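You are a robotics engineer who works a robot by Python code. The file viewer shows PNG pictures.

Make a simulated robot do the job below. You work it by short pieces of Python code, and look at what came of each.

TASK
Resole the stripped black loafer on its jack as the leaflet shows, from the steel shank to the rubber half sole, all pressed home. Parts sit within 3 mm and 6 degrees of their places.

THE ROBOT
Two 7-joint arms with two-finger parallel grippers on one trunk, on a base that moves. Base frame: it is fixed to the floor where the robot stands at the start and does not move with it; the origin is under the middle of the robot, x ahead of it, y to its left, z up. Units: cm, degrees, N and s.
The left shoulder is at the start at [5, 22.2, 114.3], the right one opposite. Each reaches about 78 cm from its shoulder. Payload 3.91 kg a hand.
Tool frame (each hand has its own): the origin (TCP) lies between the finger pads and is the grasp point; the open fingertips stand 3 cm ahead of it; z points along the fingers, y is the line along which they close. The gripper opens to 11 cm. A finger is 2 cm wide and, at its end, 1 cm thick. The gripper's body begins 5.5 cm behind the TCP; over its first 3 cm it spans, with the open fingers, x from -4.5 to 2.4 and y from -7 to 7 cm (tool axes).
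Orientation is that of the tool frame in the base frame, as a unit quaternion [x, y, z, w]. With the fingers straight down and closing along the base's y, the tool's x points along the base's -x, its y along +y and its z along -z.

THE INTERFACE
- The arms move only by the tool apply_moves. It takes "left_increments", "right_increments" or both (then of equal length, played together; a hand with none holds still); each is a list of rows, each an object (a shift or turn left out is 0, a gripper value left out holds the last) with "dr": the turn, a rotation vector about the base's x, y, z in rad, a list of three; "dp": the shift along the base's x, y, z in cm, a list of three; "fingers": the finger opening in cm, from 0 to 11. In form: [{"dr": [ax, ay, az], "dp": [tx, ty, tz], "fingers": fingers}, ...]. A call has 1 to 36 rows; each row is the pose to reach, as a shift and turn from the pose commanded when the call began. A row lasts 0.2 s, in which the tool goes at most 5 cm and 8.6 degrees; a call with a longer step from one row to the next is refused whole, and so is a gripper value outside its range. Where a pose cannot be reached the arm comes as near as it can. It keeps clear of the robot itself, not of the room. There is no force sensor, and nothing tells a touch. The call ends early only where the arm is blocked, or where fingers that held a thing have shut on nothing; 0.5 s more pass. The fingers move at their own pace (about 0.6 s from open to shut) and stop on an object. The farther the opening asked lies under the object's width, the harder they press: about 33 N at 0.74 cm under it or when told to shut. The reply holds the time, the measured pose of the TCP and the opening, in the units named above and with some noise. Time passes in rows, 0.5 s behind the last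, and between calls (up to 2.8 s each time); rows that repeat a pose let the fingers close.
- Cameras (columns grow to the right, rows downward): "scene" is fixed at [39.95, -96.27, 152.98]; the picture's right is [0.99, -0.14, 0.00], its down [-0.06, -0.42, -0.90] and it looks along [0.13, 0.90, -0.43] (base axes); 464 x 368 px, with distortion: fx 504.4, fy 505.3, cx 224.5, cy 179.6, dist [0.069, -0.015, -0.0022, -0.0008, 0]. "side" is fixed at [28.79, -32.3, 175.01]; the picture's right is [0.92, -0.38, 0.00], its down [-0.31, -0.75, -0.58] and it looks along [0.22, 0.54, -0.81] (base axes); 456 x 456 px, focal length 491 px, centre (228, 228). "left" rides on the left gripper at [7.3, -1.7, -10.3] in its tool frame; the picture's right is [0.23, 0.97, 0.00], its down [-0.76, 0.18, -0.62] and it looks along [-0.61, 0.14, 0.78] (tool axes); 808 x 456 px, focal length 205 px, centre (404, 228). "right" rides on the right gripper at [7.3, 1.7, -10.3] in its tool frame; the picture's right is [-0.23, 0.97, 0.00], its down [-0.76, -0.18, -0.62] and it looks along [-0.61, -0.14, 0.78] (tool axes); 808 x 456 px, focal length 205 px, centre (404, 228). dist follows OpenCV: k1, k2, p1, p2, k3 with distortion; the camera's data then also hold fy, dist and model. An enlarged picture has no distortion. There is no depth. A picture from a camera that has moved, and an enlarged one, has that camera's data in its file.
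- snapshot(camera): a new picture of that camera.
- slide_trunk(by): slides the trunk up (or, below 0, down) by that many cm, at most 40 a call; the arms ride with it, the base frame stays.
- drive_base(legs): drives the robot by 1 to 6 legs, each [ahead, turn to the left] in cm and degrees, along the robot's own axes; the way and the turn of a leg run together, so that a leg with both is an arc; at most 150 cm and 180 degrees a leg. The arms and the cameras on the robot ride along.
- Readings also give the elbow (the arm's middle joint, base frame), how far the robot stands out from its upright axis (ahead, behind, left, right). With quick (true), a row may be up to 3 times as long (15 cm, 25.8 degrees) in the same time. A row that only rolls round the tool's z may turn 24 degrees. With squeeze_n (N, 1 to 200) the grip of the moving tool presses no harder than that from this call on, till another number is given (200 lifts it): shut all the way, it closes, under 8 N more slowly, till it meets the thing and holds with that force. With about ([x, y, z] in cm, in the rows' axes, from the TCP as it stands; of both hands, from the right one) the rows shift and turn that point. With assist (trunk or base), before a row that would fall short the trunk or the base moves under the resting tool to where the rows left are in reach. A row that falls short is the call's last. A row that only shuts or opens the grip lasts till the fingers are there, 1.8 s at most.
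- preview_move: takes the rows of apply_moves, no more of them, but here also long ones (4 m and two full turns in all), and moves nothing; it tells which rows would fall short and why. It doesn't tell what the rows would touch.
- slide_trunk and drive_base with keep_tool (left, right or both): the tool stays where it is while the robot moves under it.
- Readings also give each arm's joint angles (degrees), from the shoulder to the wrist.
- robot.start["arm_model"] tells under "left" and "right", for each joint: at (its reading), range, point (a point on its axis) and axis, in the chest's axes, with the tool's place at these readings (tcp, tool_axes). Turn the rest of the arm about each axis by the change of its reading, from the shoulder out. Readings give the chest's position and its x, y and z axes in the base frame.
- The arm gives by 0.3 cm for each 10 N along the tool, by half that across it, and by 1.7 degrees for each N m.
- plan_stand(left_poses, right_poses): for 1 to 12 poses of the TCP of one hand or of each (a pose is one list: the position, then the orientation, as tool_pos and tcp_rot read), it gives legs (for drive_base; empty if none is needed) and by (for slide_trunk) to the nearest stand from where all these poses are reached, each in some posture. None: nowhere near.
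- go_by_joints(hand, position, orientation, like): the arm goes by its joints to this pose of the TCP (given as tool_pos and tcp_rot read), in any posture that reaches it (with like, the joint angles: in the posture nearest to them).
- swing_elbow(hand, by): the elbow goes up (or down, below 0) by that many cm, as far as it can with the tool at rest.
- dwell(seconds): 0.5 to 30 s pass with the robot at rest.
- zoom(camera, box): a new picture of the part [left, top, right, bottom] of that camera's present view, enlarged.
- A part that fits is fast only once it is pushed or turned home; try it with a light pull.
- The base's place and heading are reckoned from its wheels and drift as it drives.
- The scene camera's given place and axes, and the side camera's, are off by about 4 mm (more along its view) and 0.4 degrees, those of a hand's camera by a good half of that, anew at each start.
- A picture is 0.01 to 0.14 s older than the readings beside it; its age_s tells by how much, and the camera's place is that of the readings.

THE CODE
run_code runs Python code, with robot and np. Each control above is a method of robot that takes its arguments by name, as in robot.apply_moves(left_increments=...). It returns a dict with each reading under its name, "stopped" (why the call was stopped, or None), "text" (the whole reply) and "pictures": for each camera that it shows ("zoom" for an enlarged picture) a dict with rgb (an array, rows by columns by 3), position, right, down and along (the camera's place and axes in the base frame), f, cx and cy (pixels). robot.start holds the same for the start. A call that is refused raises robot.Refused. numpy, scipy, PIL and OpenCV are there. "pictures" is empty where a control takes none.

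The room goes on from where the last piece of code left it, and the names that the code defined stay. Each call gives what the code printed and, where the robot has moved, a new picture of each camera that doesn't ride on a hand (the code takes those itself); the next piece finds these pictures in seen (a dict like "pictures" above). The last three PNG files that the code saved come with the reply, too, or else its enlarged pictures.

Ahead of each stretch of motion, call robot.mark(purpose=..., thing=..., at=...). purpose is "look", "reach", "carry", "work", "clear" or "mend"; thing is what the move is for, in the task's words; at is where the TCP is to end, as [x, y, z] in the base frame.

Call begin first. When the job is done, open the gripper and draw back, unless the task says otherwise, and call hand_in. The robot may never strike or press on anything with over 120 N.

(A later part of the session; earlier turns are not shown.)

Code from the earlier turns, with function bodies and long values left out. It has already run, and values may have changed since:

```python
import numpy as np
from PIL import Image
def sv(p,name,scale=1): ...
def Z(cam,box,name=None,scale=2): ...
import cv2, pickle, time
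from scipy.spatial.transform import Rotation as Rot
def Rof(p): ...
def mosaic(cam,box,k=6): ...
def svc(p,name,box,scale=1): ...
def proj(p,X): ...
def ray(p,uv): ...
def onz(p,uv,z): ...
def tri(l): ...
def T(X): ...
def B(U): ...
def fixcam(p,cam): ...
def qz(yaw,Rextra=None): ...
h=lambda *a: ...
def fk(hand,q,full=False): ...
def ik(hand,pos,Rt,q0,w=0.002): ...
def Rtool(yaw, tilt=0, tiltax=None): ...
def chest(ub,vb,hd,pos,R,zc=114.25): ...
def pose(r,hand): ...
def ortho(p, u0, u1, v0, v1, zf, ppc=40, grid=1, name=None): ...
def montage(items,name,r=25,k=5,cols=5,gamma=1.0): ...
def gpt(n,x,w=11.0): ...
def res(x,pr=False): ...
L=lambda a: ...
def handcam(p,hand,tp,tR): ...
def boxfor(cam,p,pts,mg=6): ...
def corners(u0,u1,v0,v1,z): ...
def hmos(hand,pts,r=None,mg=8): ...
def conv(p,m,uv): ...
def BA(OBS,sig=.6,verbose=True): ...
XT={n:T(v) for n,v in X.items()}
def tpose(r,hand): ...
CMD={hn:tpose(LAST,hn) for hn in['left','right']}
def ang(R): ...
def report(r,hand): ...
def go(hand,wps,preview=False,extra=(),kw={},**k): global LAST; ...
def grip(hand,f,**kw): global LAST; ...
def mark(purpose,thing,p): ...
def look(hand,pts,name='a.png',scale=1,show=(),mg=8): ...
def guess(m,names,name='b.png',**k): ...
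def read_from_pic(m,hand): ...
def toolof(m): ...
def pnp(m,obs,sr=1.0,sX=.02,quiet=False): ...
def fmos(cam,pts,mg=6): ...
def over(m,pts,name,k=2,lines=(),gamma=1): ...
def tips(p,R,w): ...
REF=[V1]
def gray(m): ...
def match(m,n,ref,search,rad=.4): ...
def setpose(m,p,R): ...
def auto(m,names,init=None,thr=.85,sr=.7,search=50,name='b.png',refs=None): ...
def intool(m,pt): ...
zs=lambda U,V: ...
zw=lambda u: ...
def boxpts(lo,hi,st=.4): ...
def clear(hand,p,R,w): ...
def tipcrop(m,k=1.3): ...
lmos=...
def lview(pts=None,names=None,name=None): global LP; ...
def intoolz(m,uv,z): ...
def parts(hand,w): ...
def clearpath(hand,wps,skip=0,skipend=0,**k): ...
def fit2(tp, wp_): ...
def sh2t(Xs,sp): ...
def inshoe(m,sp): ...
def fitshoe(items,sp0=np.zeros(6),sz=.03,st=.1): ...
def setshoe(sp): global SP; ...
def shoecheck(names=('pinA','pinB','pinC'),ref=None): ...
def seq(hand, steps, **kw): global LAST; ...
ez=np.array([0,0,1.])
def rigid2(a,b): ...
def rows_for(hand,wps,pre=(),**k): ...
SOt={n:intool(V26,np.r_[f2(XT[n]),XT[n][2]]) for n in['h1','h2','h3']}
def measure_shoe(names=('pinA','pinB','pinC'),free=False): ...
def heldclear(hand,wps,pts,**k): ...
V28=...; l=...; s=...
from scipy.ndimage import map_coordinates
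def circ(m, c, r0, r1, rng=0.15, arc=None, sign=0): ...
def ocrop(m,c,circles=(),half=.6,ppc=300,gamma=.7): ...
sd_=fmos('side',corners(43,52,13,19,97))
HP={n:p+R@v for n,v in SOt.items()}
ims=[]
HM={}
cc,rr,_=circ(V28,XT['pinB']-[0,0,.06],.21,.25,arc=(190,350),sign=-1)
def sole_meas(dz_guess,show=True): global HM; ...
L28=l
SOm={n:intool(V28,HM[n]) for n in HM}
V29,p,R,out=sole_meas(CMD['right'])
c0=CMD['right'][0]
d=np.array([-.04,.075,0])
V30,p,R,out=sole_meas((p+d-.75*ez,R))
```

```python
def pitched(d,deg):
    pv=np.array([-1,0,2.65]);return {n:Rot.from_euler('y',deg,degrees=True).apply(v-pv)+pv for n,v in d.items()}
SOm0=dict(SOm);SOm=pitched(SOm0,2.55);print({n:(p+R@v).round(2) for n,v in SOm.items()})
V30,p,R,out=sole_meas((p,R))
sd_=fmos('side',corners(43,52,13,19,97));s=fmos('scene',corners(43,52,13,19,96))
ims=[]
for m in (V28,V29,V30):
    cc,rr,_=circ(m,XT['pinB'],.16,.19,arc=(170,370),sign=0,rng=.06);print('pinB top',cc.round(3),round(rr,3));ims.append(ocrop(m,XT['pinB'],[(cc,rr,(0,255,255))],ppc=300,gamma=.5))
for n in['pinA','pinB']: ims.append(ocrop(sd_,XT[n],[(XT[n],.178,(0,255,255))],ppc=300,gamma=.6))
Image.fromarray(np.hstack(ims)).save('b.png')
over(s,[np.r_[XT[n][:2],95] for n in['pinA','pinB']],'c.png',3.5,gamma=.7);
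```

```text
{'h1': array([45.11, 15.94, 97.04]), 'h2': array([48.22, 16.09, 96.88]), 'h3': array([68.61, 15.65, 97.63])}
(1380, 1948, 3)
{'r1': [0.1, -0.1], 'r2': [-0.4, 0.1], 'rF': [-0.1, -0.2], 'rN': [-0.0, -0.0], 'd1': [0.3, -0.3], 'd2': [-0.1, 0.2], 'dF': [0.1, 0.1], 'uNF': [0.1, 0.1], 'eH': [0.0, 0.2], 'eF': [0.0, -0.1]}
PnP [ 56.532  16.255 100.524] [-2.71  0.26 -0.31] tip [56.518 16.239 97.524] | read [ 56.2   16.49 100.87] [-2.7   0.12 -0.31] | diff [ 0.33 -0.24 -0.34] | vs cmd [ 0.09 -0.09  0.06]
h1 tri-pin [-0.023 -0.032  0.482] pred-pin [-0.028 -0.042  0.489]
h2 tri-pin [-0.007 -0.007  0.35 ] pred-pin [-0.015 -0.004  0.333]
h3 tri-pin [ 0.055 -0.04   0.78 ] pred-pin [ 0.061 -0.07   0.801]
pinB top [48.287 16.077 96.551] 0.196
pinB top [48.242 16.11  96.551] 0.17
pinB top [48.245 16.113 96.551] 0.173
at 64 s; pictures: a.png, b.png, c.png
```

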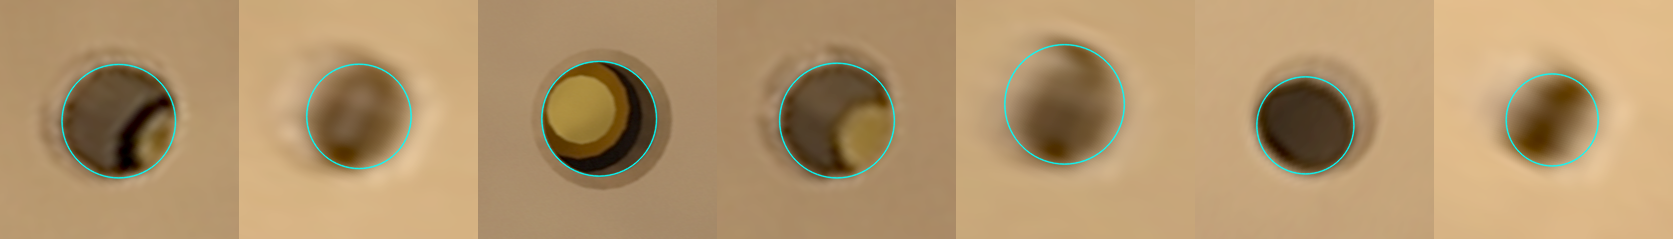

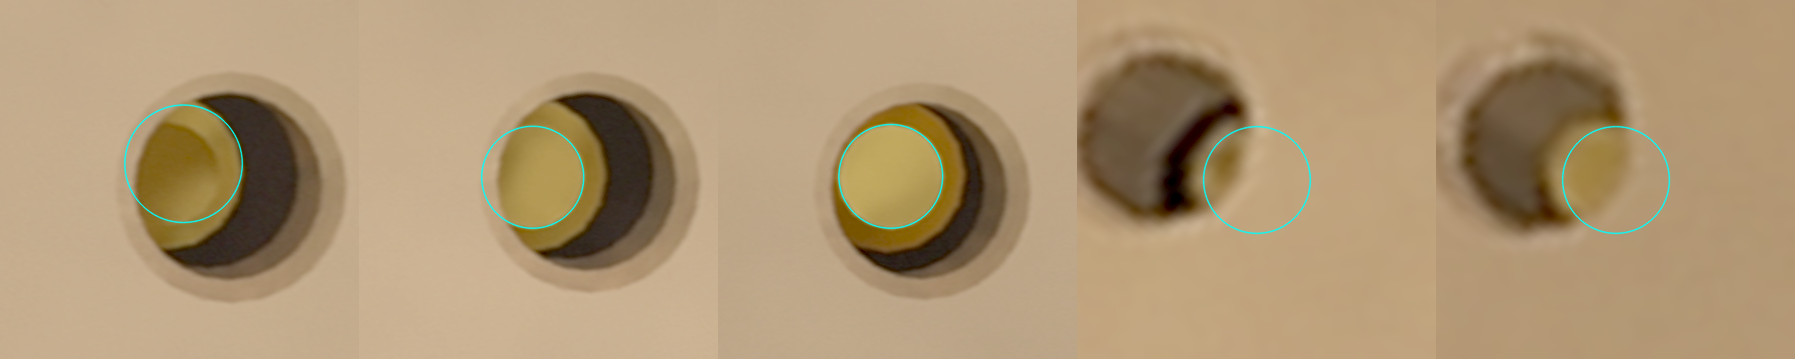

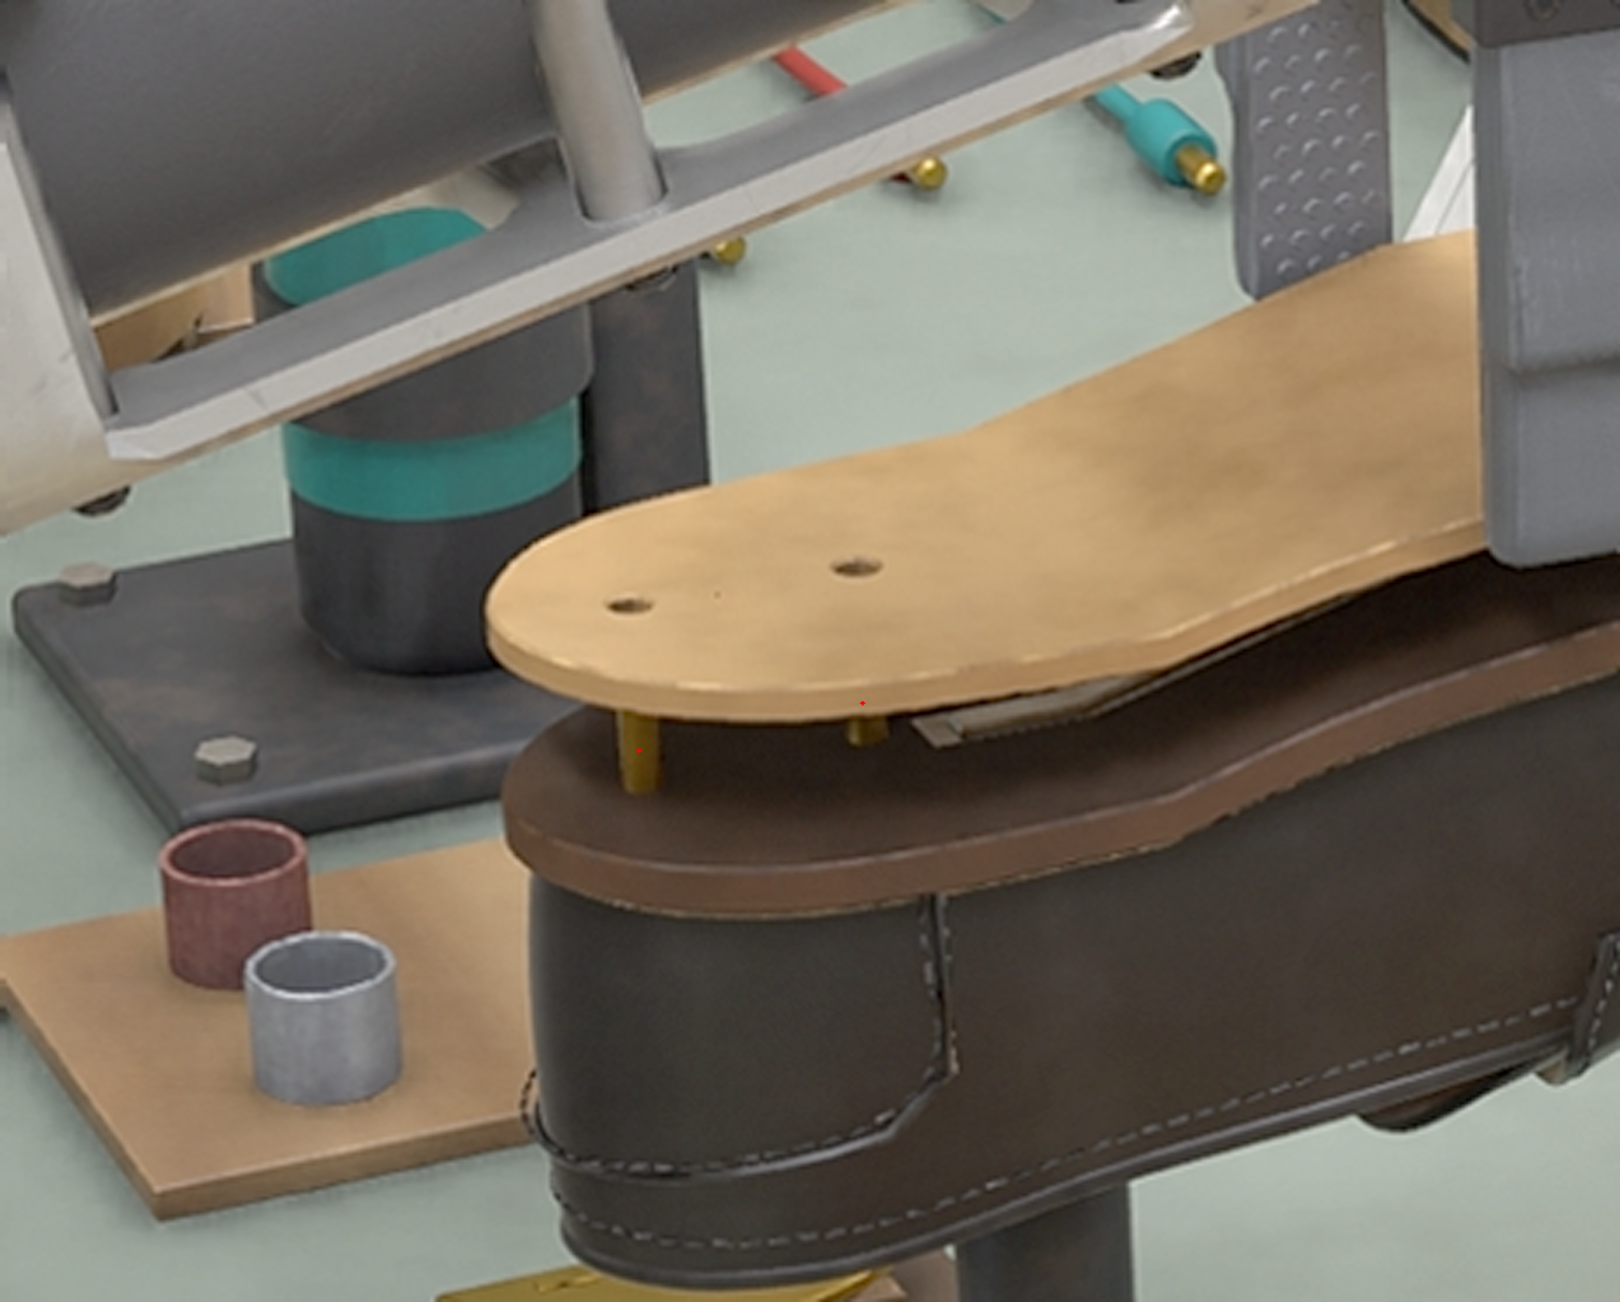

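```python
c0=CMD['right'][0];d=np.array([.04,.055,0])
r=seq('right',[(c0+d,None),(c0+d-.07*ez,None),(c0+d-.2*ez,None)])
V31,p,R,out=sole_meas((p+d-.2*ez,R))
```

```text
t 64.8 read [ 56.27  16.47 100.48] [-2.71  0.2  -0.43] cmd [ 56.48  16.4  100.27] [-2.65  0.02  0.1 ] w 8.72 q [ 101.    3.  -95.   77.  -78.   88. -102.] elbow [ 47. -11. 120.] chest 114.53  
(1386, 1971, 3)
{'r1': [0.2, -0.1], 'r2': [-0.2, -0.1], 'rF': [-0.3, -0.0], 'rN': [-0.2, 0.0], 'd1': [0.5, 0.0], 'd2': [-0.1, -0.0], 'dF': [0.1, 0.1], 'uNF': [0.1, 0.1], 'eH': [0.0, 0.3], 'eF': [-0.0, -0.1]}
PnP [ 56.576  16.345 100.321] [-2.65  0.24 -0.34] tip [56.563 16.327 97.321] | read [ 56.13  16.43 100.67] [-2.63  0.18 -0.34] | diff [ 0.44 -0.09 -0.35] | vs cmd [ 0.09 -0.06  0.05]
h1 tri-pin [0.064 0.103 0.307] pred-pin [0.018 0.033 0.281]
h2 tri-pin [0.032 0.067 0.208] pred-pin [0.031 0.074 0.127]
h3 tri-pin [0.08  0.092 0.504] pred-pin [0.107 0.032 0.602]
at 65 s; pictures: scene, side, a.png, c.png
```

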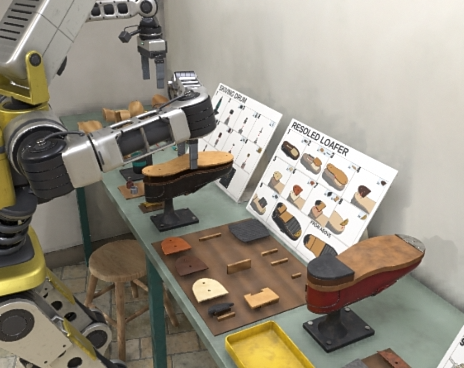

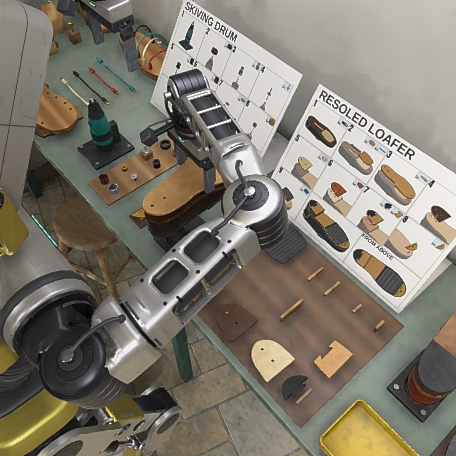

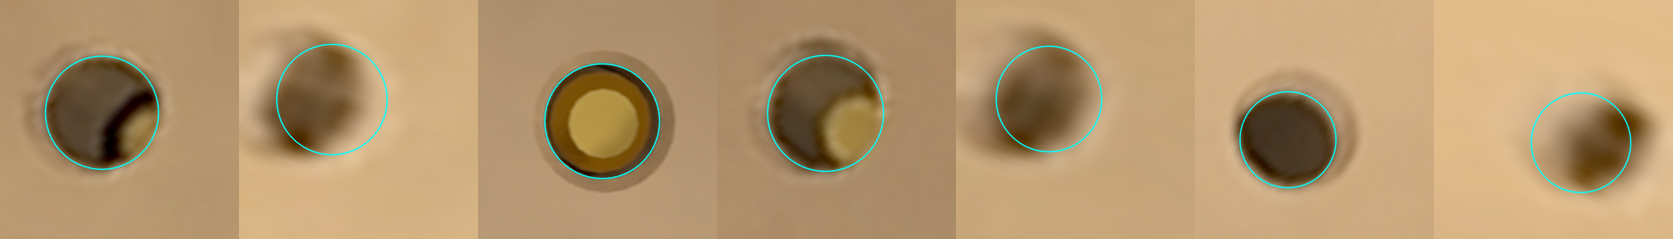

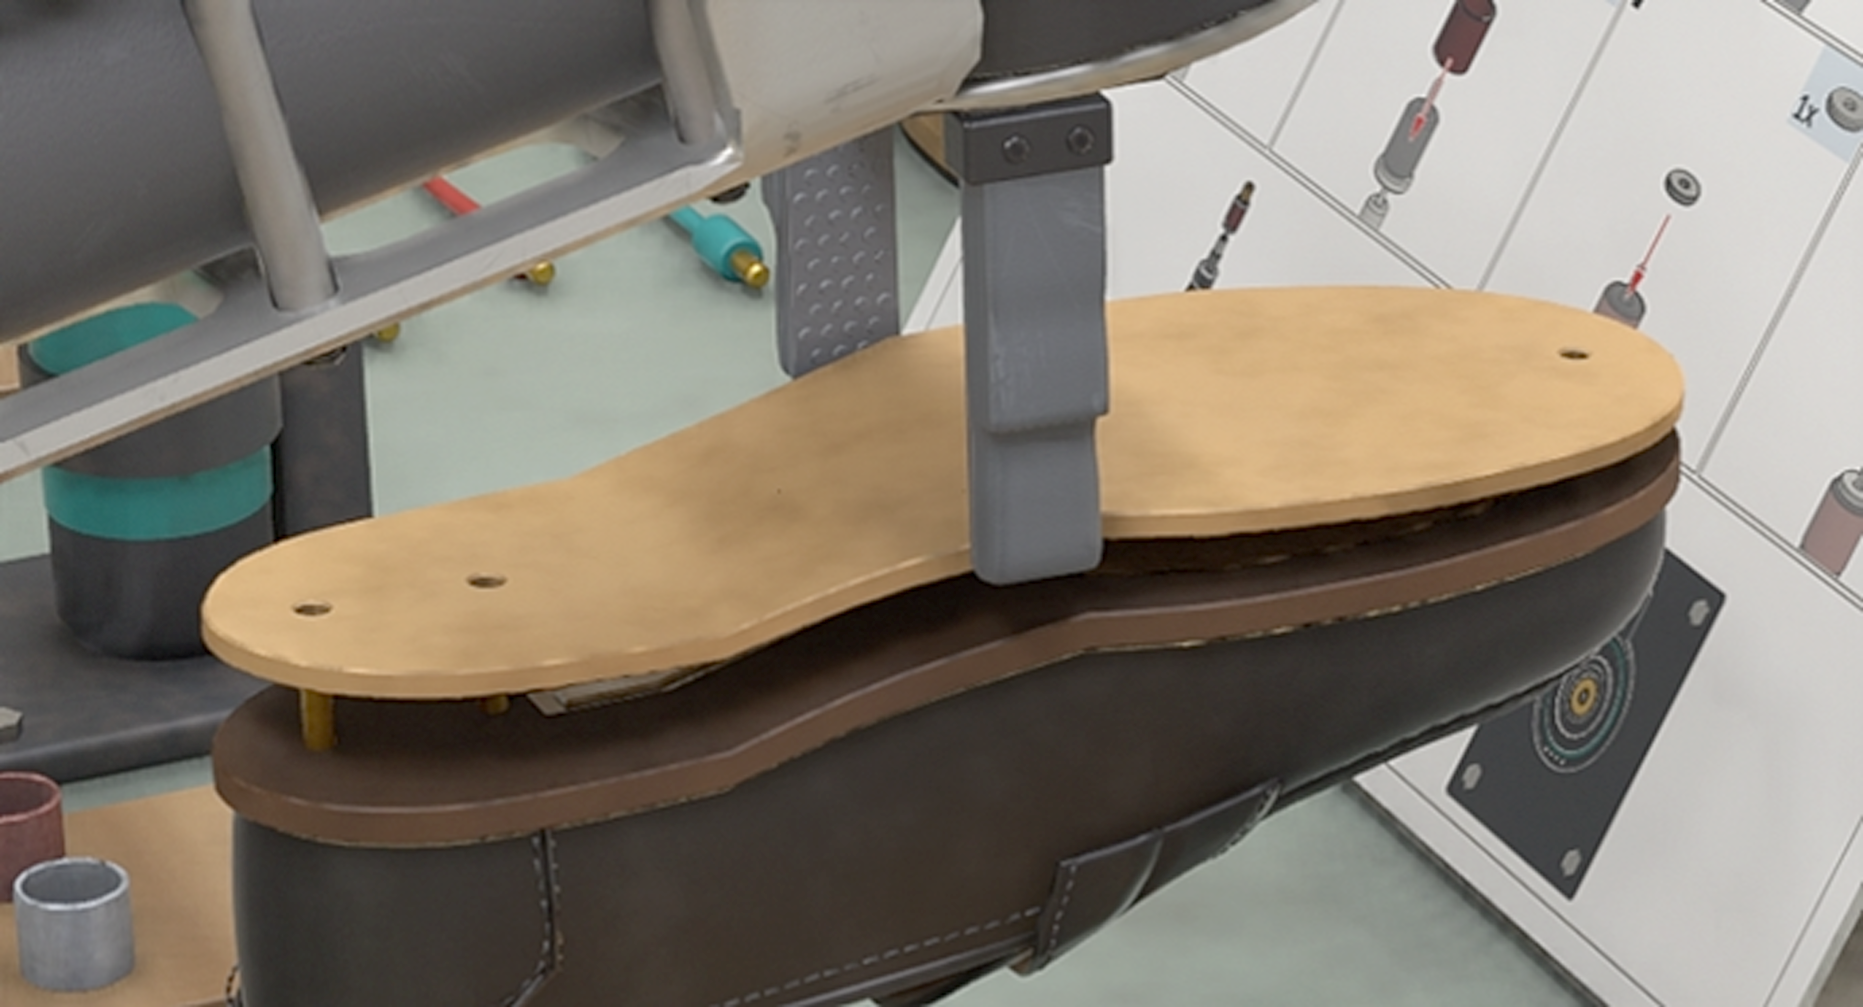

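```python
SOm=pitched(SOm0,2.98)
V31,p,R,out=sole_meas((p,R))
sd_=fmos('side',corners(43,52,13,19,97))
ims=[]
cc,rr,_=circ(V31,XT['pinB'],.16,.19,sign=0,rng=.08);print('pinB top',cc.round(3),round(rr,3),XT['pinB'])
for n,hn in[('pinA','h1'),('pinB','h2')]:
    im=ocrop(sd_,XT[n],[(XT[n],.173,(0,255,255)),(XT[n],.246,(255,0,0))],ppc=500,gamma=.6,half=.7);ims.append(im)
Image.fromarray(np.hstack(ims)).save('b.png')
```

```text
(1386, 1971, 3)
{'r1': [0.2, -0.1], 'r2': [-0.2, -0.0], 'rF': [-0.3, 0.1], 'rN': [-0.1, 0.1], 'd1': [0.1, -0.5], 'd2': [0.0, 0.2], 'dF': [0.2, 0.1], 'uNF': [0.1, 0.1], 'eH': [0.0, 0.3], 'eF': [-0.0, -0.2]}
PnP [ 56.575  16.343 100.32 ] [-2.64  0.24 -0.33] tip [56.563 16.326 97.32 ] | read [ 56.13  16.43 100.67] [-2.63  0.18 -0.34] | diff [ 0.44 -0.09 -0.35] | vs cmd [ 0.09 -0.06  0.05]
h1 tri-pin [0.029 0.056 0.373] pred-pin [0.011 0.032 0.373]
h2 tri-pin [0.032 0.068 0.219] pred-pin [0.023 0.074 0.196]
h3 tri-pin [0.107 0.071 0.462] pred-pin [0.105 0.031 0.519]
pinB top [48.234 16.114 96.551] 0.173 [48.2325413  16.08945898 96.55055091]
at 65 s; pictures: a.png, c.png, b.png
```

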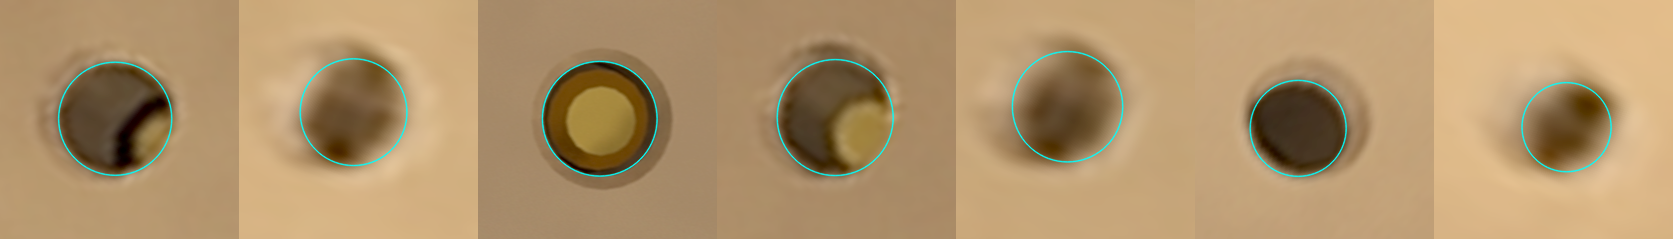

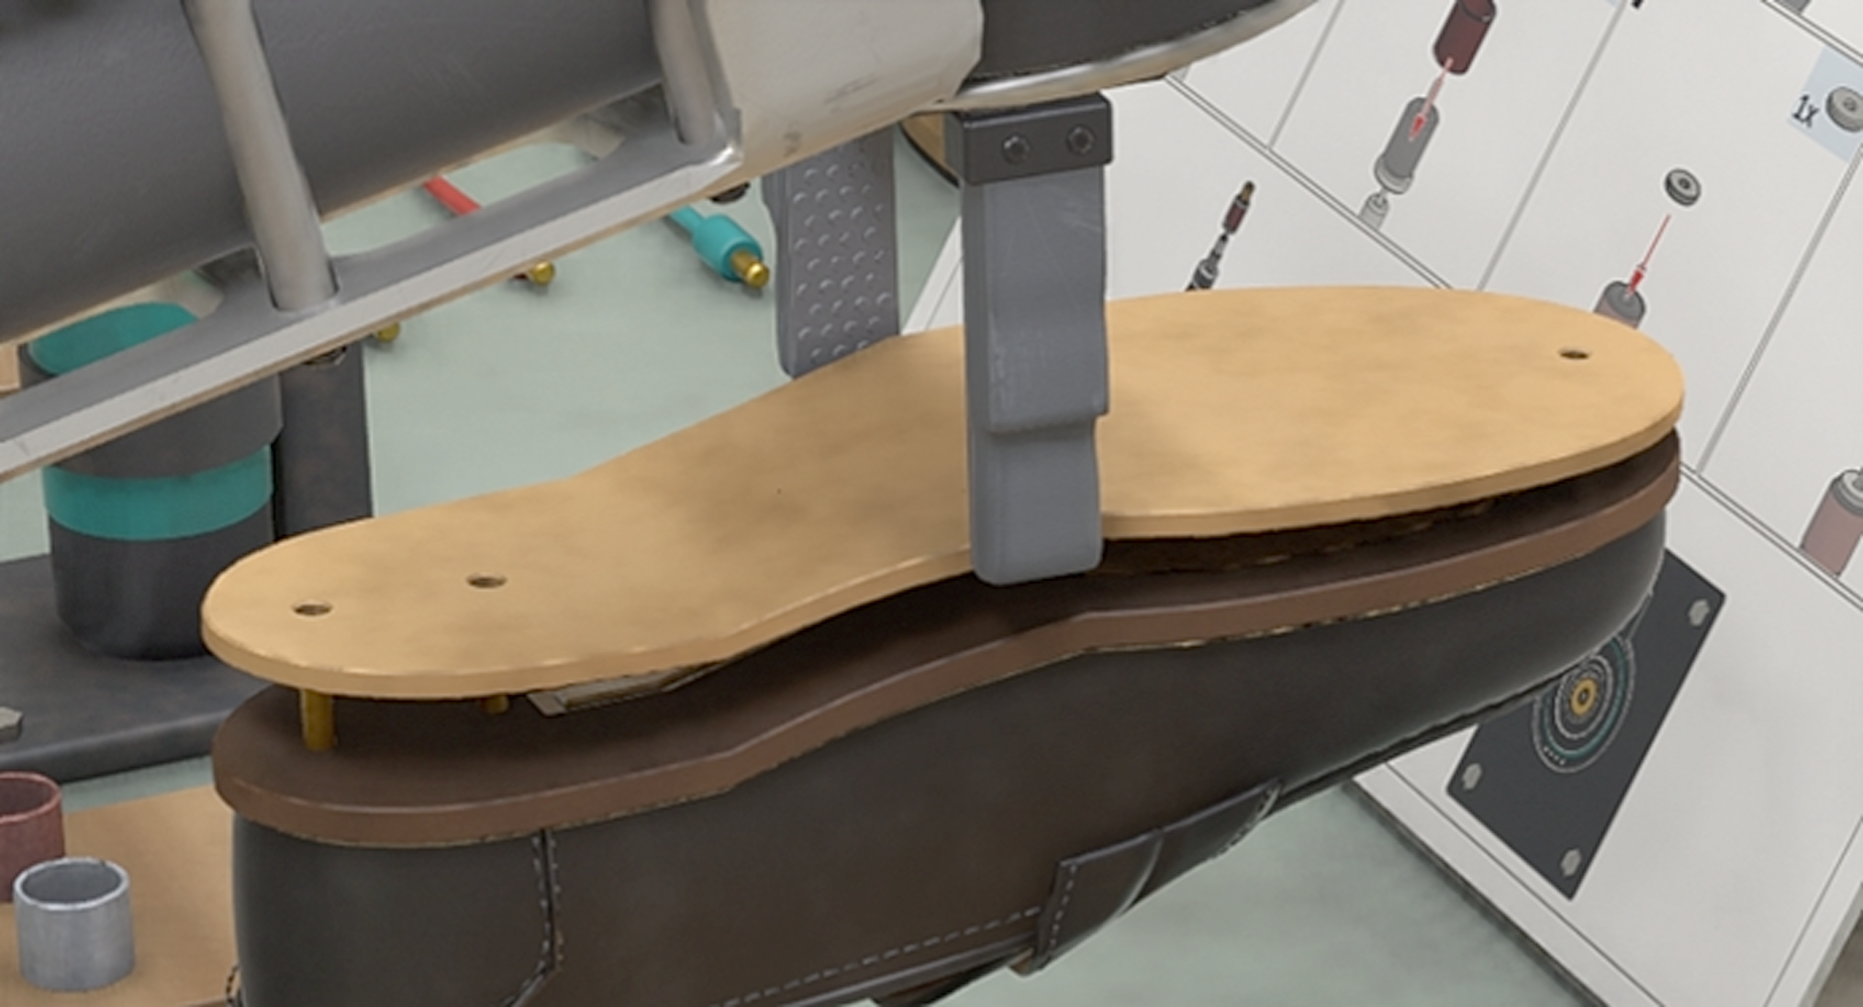

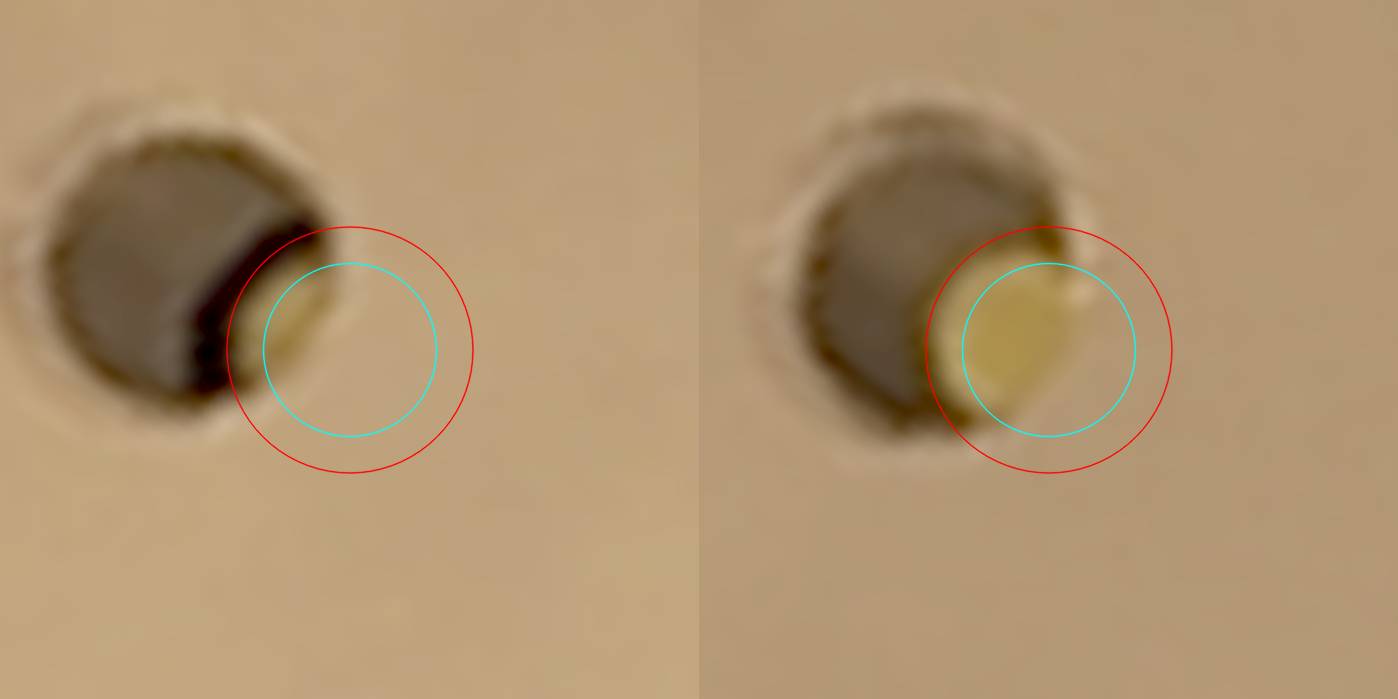

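```python
import inspect
pc,Rc=CMD['right']
piv=p+R@SOm['h2']
dR=Rot.from_rotvec(np.radians(-3.2)*np.array([0,1,0])).as_matrix()
d=piv+dR@(p-piv)-p+np.array([-0.01,-0.03,-0.35])
mark('carry','outsole',[56.3,16.35,98.95])
print(d)
go('right',[(pc+d,dR@Rc,None)],v=1.0,w=3)
V32,p,R,out=sole_meas((p+d,dR@R))
print(p,ang(R))
```

```text
[-0.22247069 -0.03        0.108826  ]
t 65.9 read [ 56.1   16.31 100.79] [-2.7  -2.75 -0.28] cmd [ 56.26  16.37 100.38] [-2.64 -3.18  0.1 ] w 8.71 q [ 102.    4.  -96.   81.  -80.   87. -100.] elbow [ 47. -11. 121.] chest 114.53  
(1351, 2037, 3)
{'r1': [0.1, 0.0], 'r2': [-0.1, 0.1], 'rF': [-0.3, 0.0], 'rN': [-0.0, -0.0], 'd1': [0.5, 0.1], 'd2': [-0.0, -0.0], 'dF': [-0.2, -0.2], 'uNF': [-0.1, 0.1], 'eH': [0.1, 0.2], 'eF': [-0.1, -0.4]}
PnP [ 56.375  16.253 100.34 ] [-2.7  -2.73 -0.23] tip [56.518 16.241 97.343] | read [ 55.99  16.42 100.79] [-2.74 -2.75 -0.25] | diff [ 0.39 -0.17 -0.45] | vs cmd [ 0.11 -0.12 -0.04]
h1 tri-pin [ 0.009  0.003 -0.156] pred-pin [ 0.002 -0.043 -0.196]
h2 tri-pin [ 0.016  0.012 -0.141] pred-pin [ 0.02  -0.003 -0.212]
h3 tri-pin [ 0.037 -0.012  1.079] pred-pin [ 0.042 -0.063  1.168]
[ 56.37510797  16.25278794 100.33993877] [-2.7  -2.73 -0.23]
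at 66 s; pictures: scene, side, a.png, c.png
```

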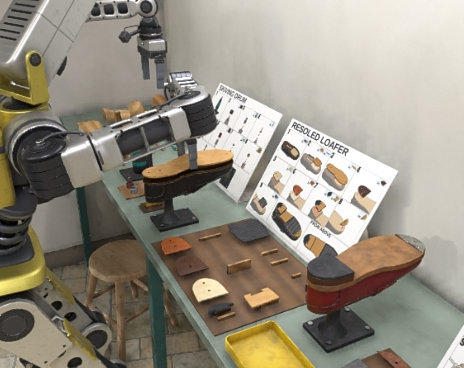

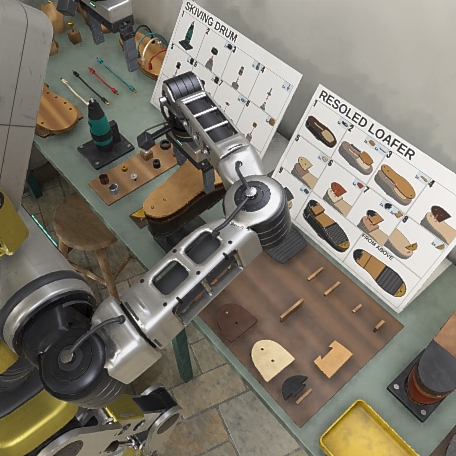

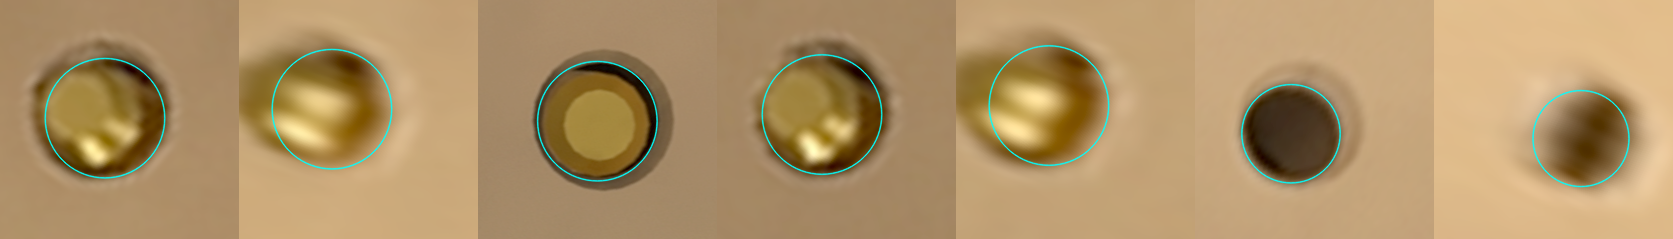

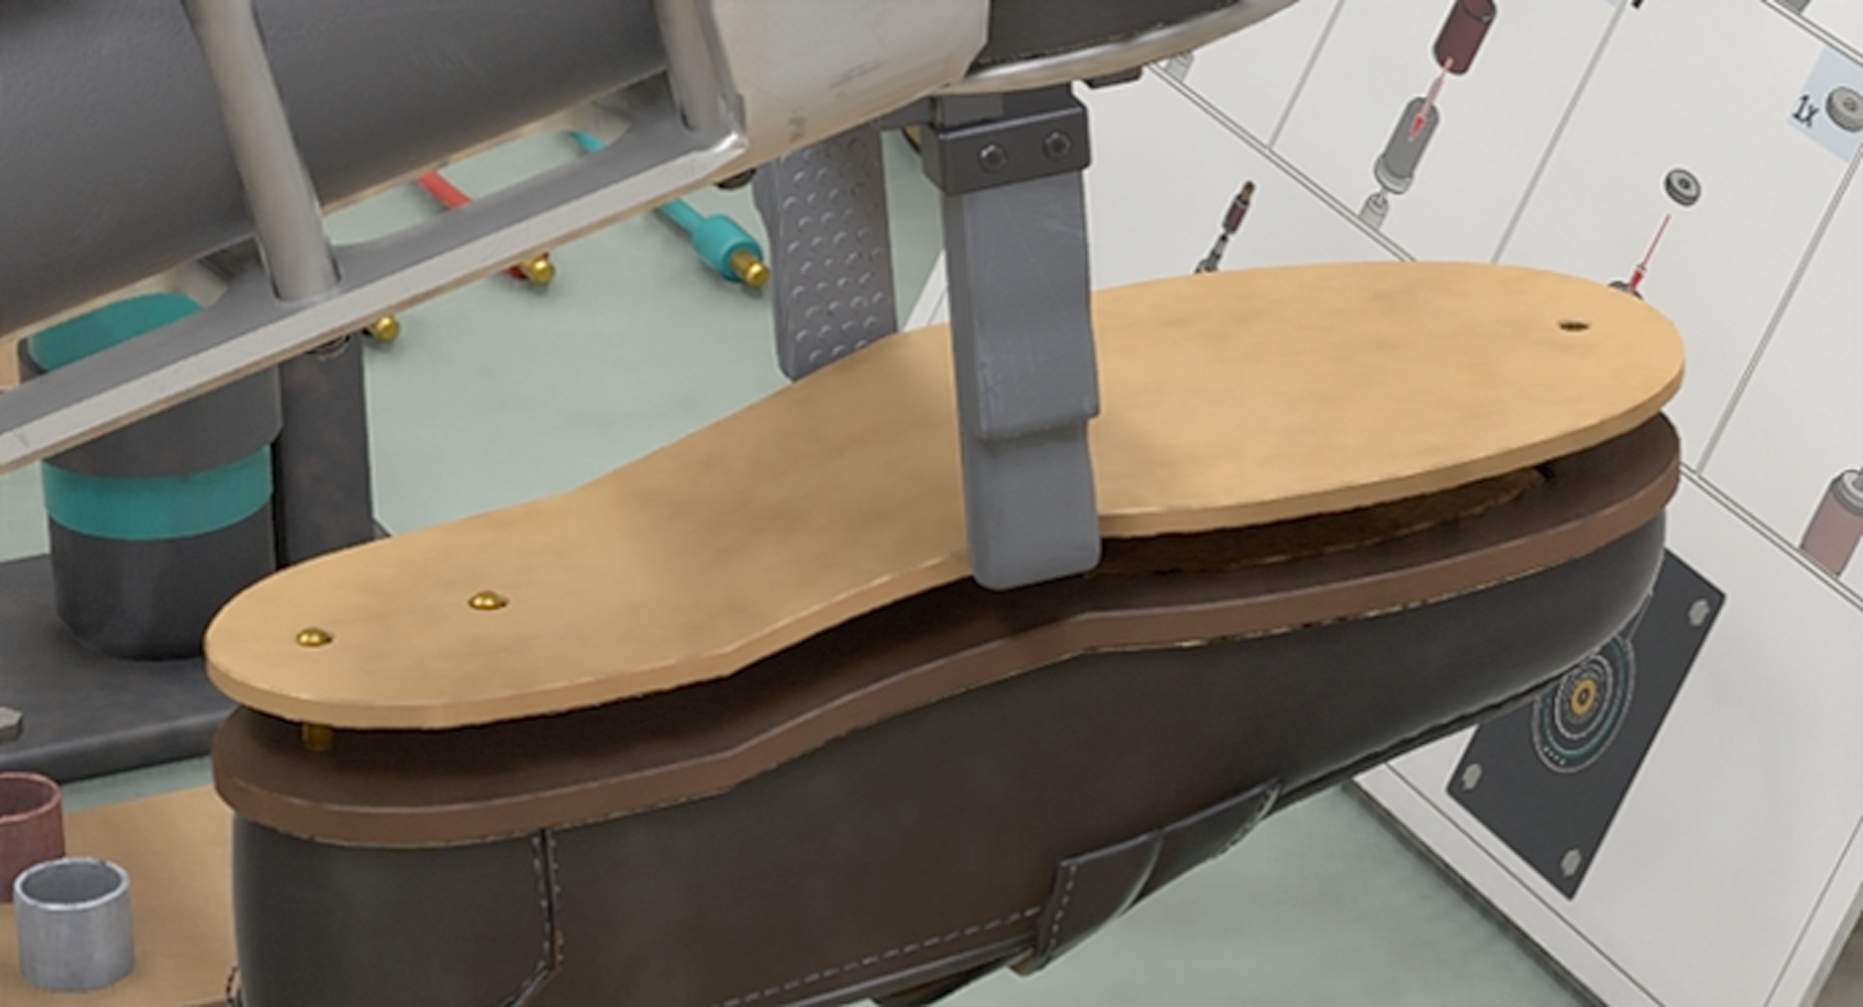

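```python
pc,Rc=CMD['right']
SOm=pitched(SOm0,3.3)
piv=p+R@SOm['h2']
dR=Rot.from_rotvec(np.radians(-0.3)*np.array([0,1,0])).as_matrix()
d=piv+dR@(p-piv)-p+np.array([-0.015,0.0,-1.0])
print(d)
go('right',[(pc+d,dR@Rc,None)],v=1.6,w=3)
V33,p,R,out=sole_meas((p+d,dR@R))
print(p,ang(R))
```

```text
[-0.03579025  0.         -0.95748287]
t 66.8 read [55.93 16.3  99.65] [-2.58 -3.26 -0.02] cmd [56.23 16.37 99.42] [-2.64 -3.48  0.1 ] w 8.71 q [102.   4. -96.  82. -81.  86. -99.] elbow [ 47. -11. 120.] chest 114.53  
(1374, 2128, 3)
{'r1': [0.2, -0.4], 'r2': [-0.1, 0.2], 'rF': [-0.2, 0.1], 'rN': [-0.3, -0.0], 'd1': [0.9, -0.0], 'd2': [-0.2, 0.2], 'dF': [-0.1, 0.1], 'uNF': [-0.1, -0.4], 'eH': [0.2, 0.5], 'eF': [-0.0, -0.5]}
PnP [56.332 16.279 99.387] [-2.69 -3.31 -0.05] tip [56.506 16.277 96.392] | read [56.04 16.33 99.74] [-2.58 -3.27 -0.08] | diff [ 0.29 -0.05 -0.36] | vs cmd [ 0.11 -0.09 -0.03]
h1 tri-pin [-0.023 -0.025 -1.147] pred-pin [-0.008 -0.006 -1.193]
h2 tri-pin [ 0.045  0.06  -1.197] pred-pin [ 0.009  0.035 -1.195]
h3 tri-pin [-0.002  0.021  0.244] pred-pin [ 0.024 -0.028  0.275]
[56.33237127 16.27901592 99.38748063] [-2.69 -3.31 -0.05]
at 67 s; pictures: scene, side, a.png, c.png
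```

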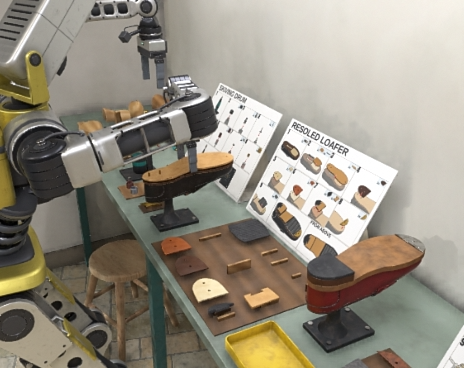

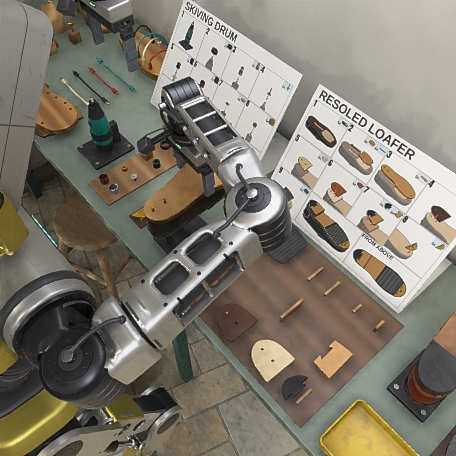

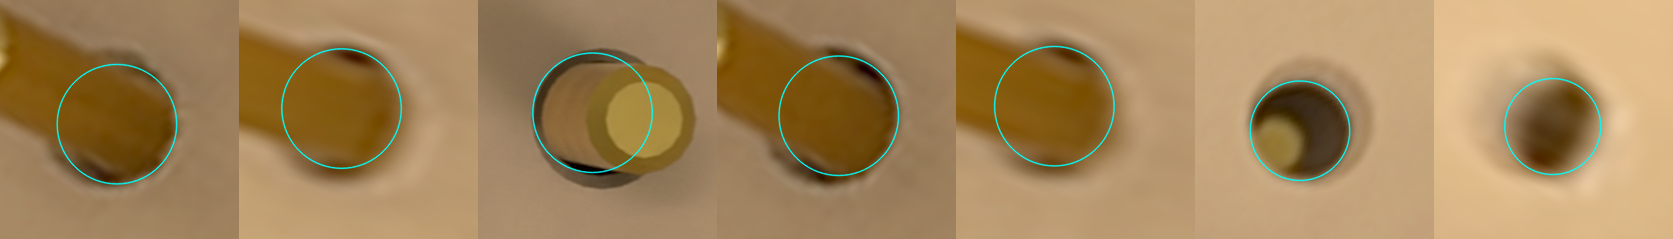

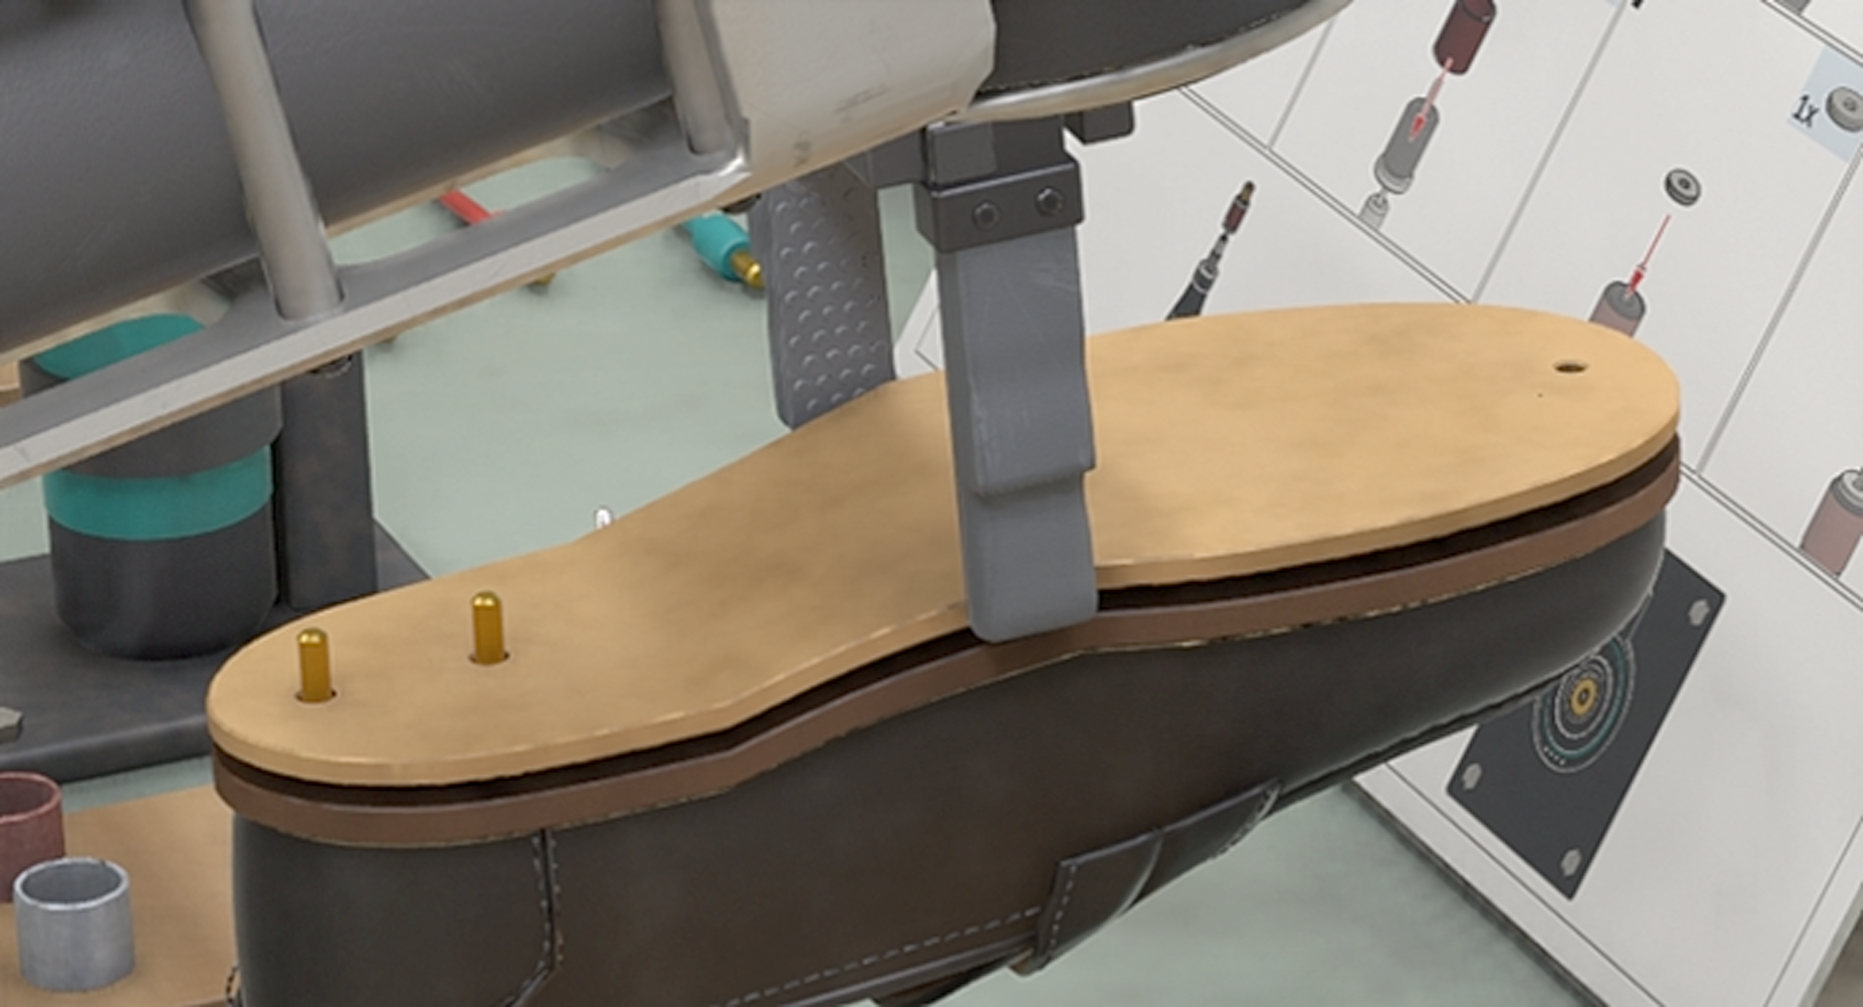

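```python
pc,Rc=CMD['right']
off=p-pc
q=pc+[0,0,-0.25]
seq('right',[(pc+[0,0,-.13],None),(q,None),(q,9.7)])
CMD['right']=(q+off,R)
mark('reach','outsole',[59.0,16.3,100.6])
q=CMD['right'][0]
s=fmos('scene',corners(43,70,11,21,97));over(s,[],'c.png',2.7,gamma=.7)
```

```text
t 67.6 read [55.95 16.4  99.38] [-2.58 -3.26 -0.02] cmd [56.23 16.37 99.17] [-2.64 -3.48  0.1 ] w 9.71 q [101.   4. -96.  82. -81.  86. -99.] elbow [ 47. -11. 120.] chest 114.53  
at 68 s; pictures: scene, side, c.png
```

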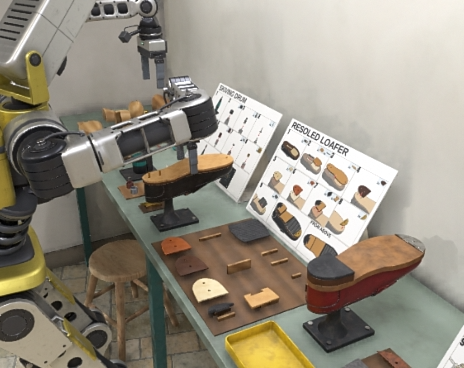

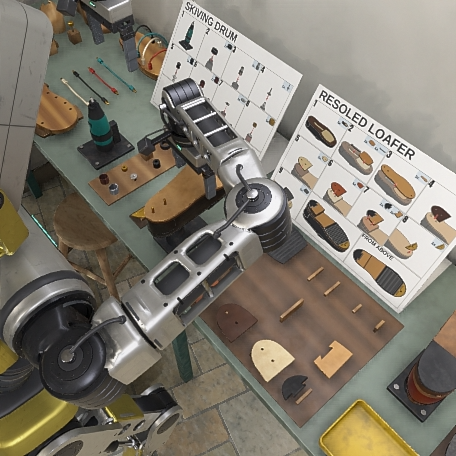

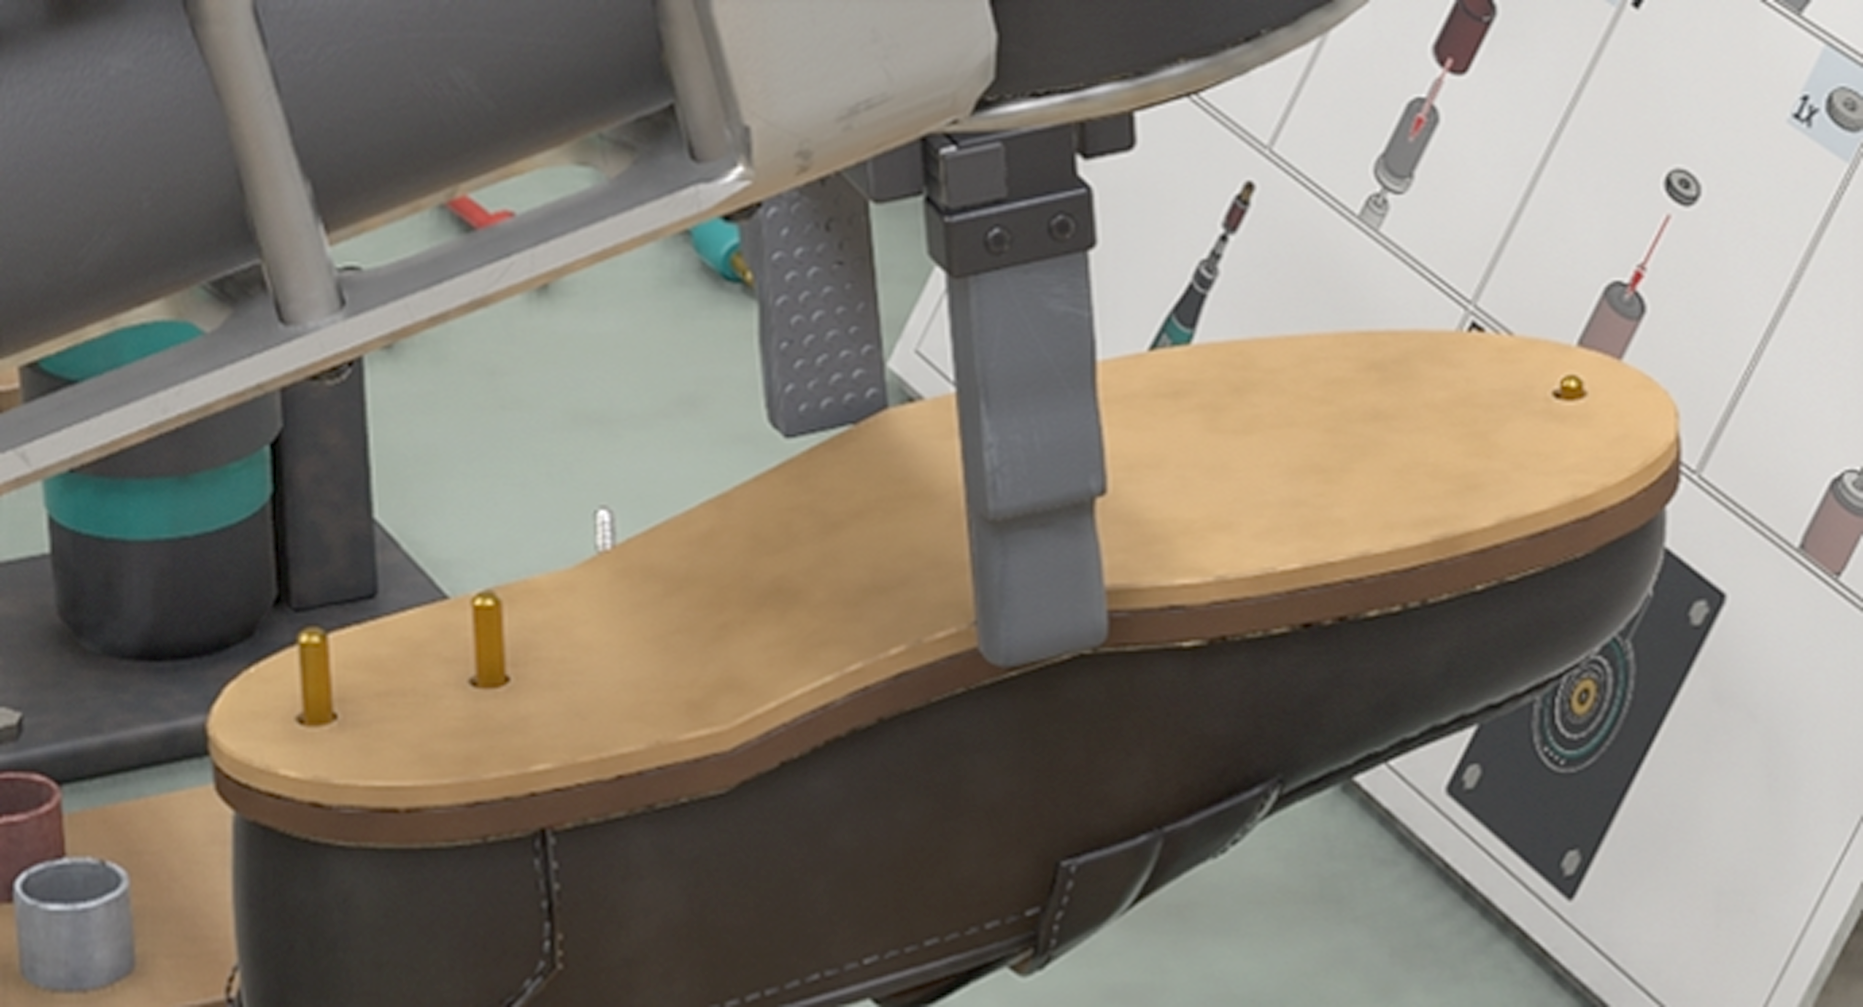

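```python
s_pre=s
q=CMD['right'][0]
R0=Rtool(-2.6)
go('right',[(np.array([57.0,16.3,100.5]),R0,9.7),(np.array([58.7,16.3,100.7]),R0,6.0)],kw=dict(squeeze_n=200),pre=(.4,.9),v=4)
V34=look('right',corners(46,62,10,22,96)+corners(44,65,-8,29,81),name='a.png')
p,R=auto(V34,list(V28['obs']),refs=[V28,V33],search=30,name=None,sr=.3)
CMD['right']=(p,R)
```

```text
t 69.1 read [ 58.36  16.2  100.94] [-2.71 -0.11 -0.02] cmd [ 58.7  16.3 100.7] [-2.6  0.  -0. ] w 6.0 q [ 101.    2.  -95.   72.  -78.   89. -107.] elbow [ 47. -10. 120.] chest 114.53  
(1440, 2056, 3)
{'r1': [-0.2, -0.1], 'r2': [-0.3, -0.2], 'rF': [-0.2, -0.2], 'rN': [-0.0, -0.4], 'd1': [0.3, -0.4], 'd2': [0.0, 0.1], 'dF': [0.2, 0.6], 'uNF': [0.4, 0.3], 'eH': [-0.3, 0.1], 'eF': [0.1, 0.3]}
PnP [ 58.643  16.195 100.656] [-2.64 -0.05 -0.07] tip [58.646 16.192 97.656] | read [ 58.39  16.31 101.02] [-2.67 -0.15 -0.23] | diff [ 0.26 -0.11 -0.36] | vs cmd [-0.06 -0.1  -0.04]
at 69 s; pictures: scene, side, a.png
```

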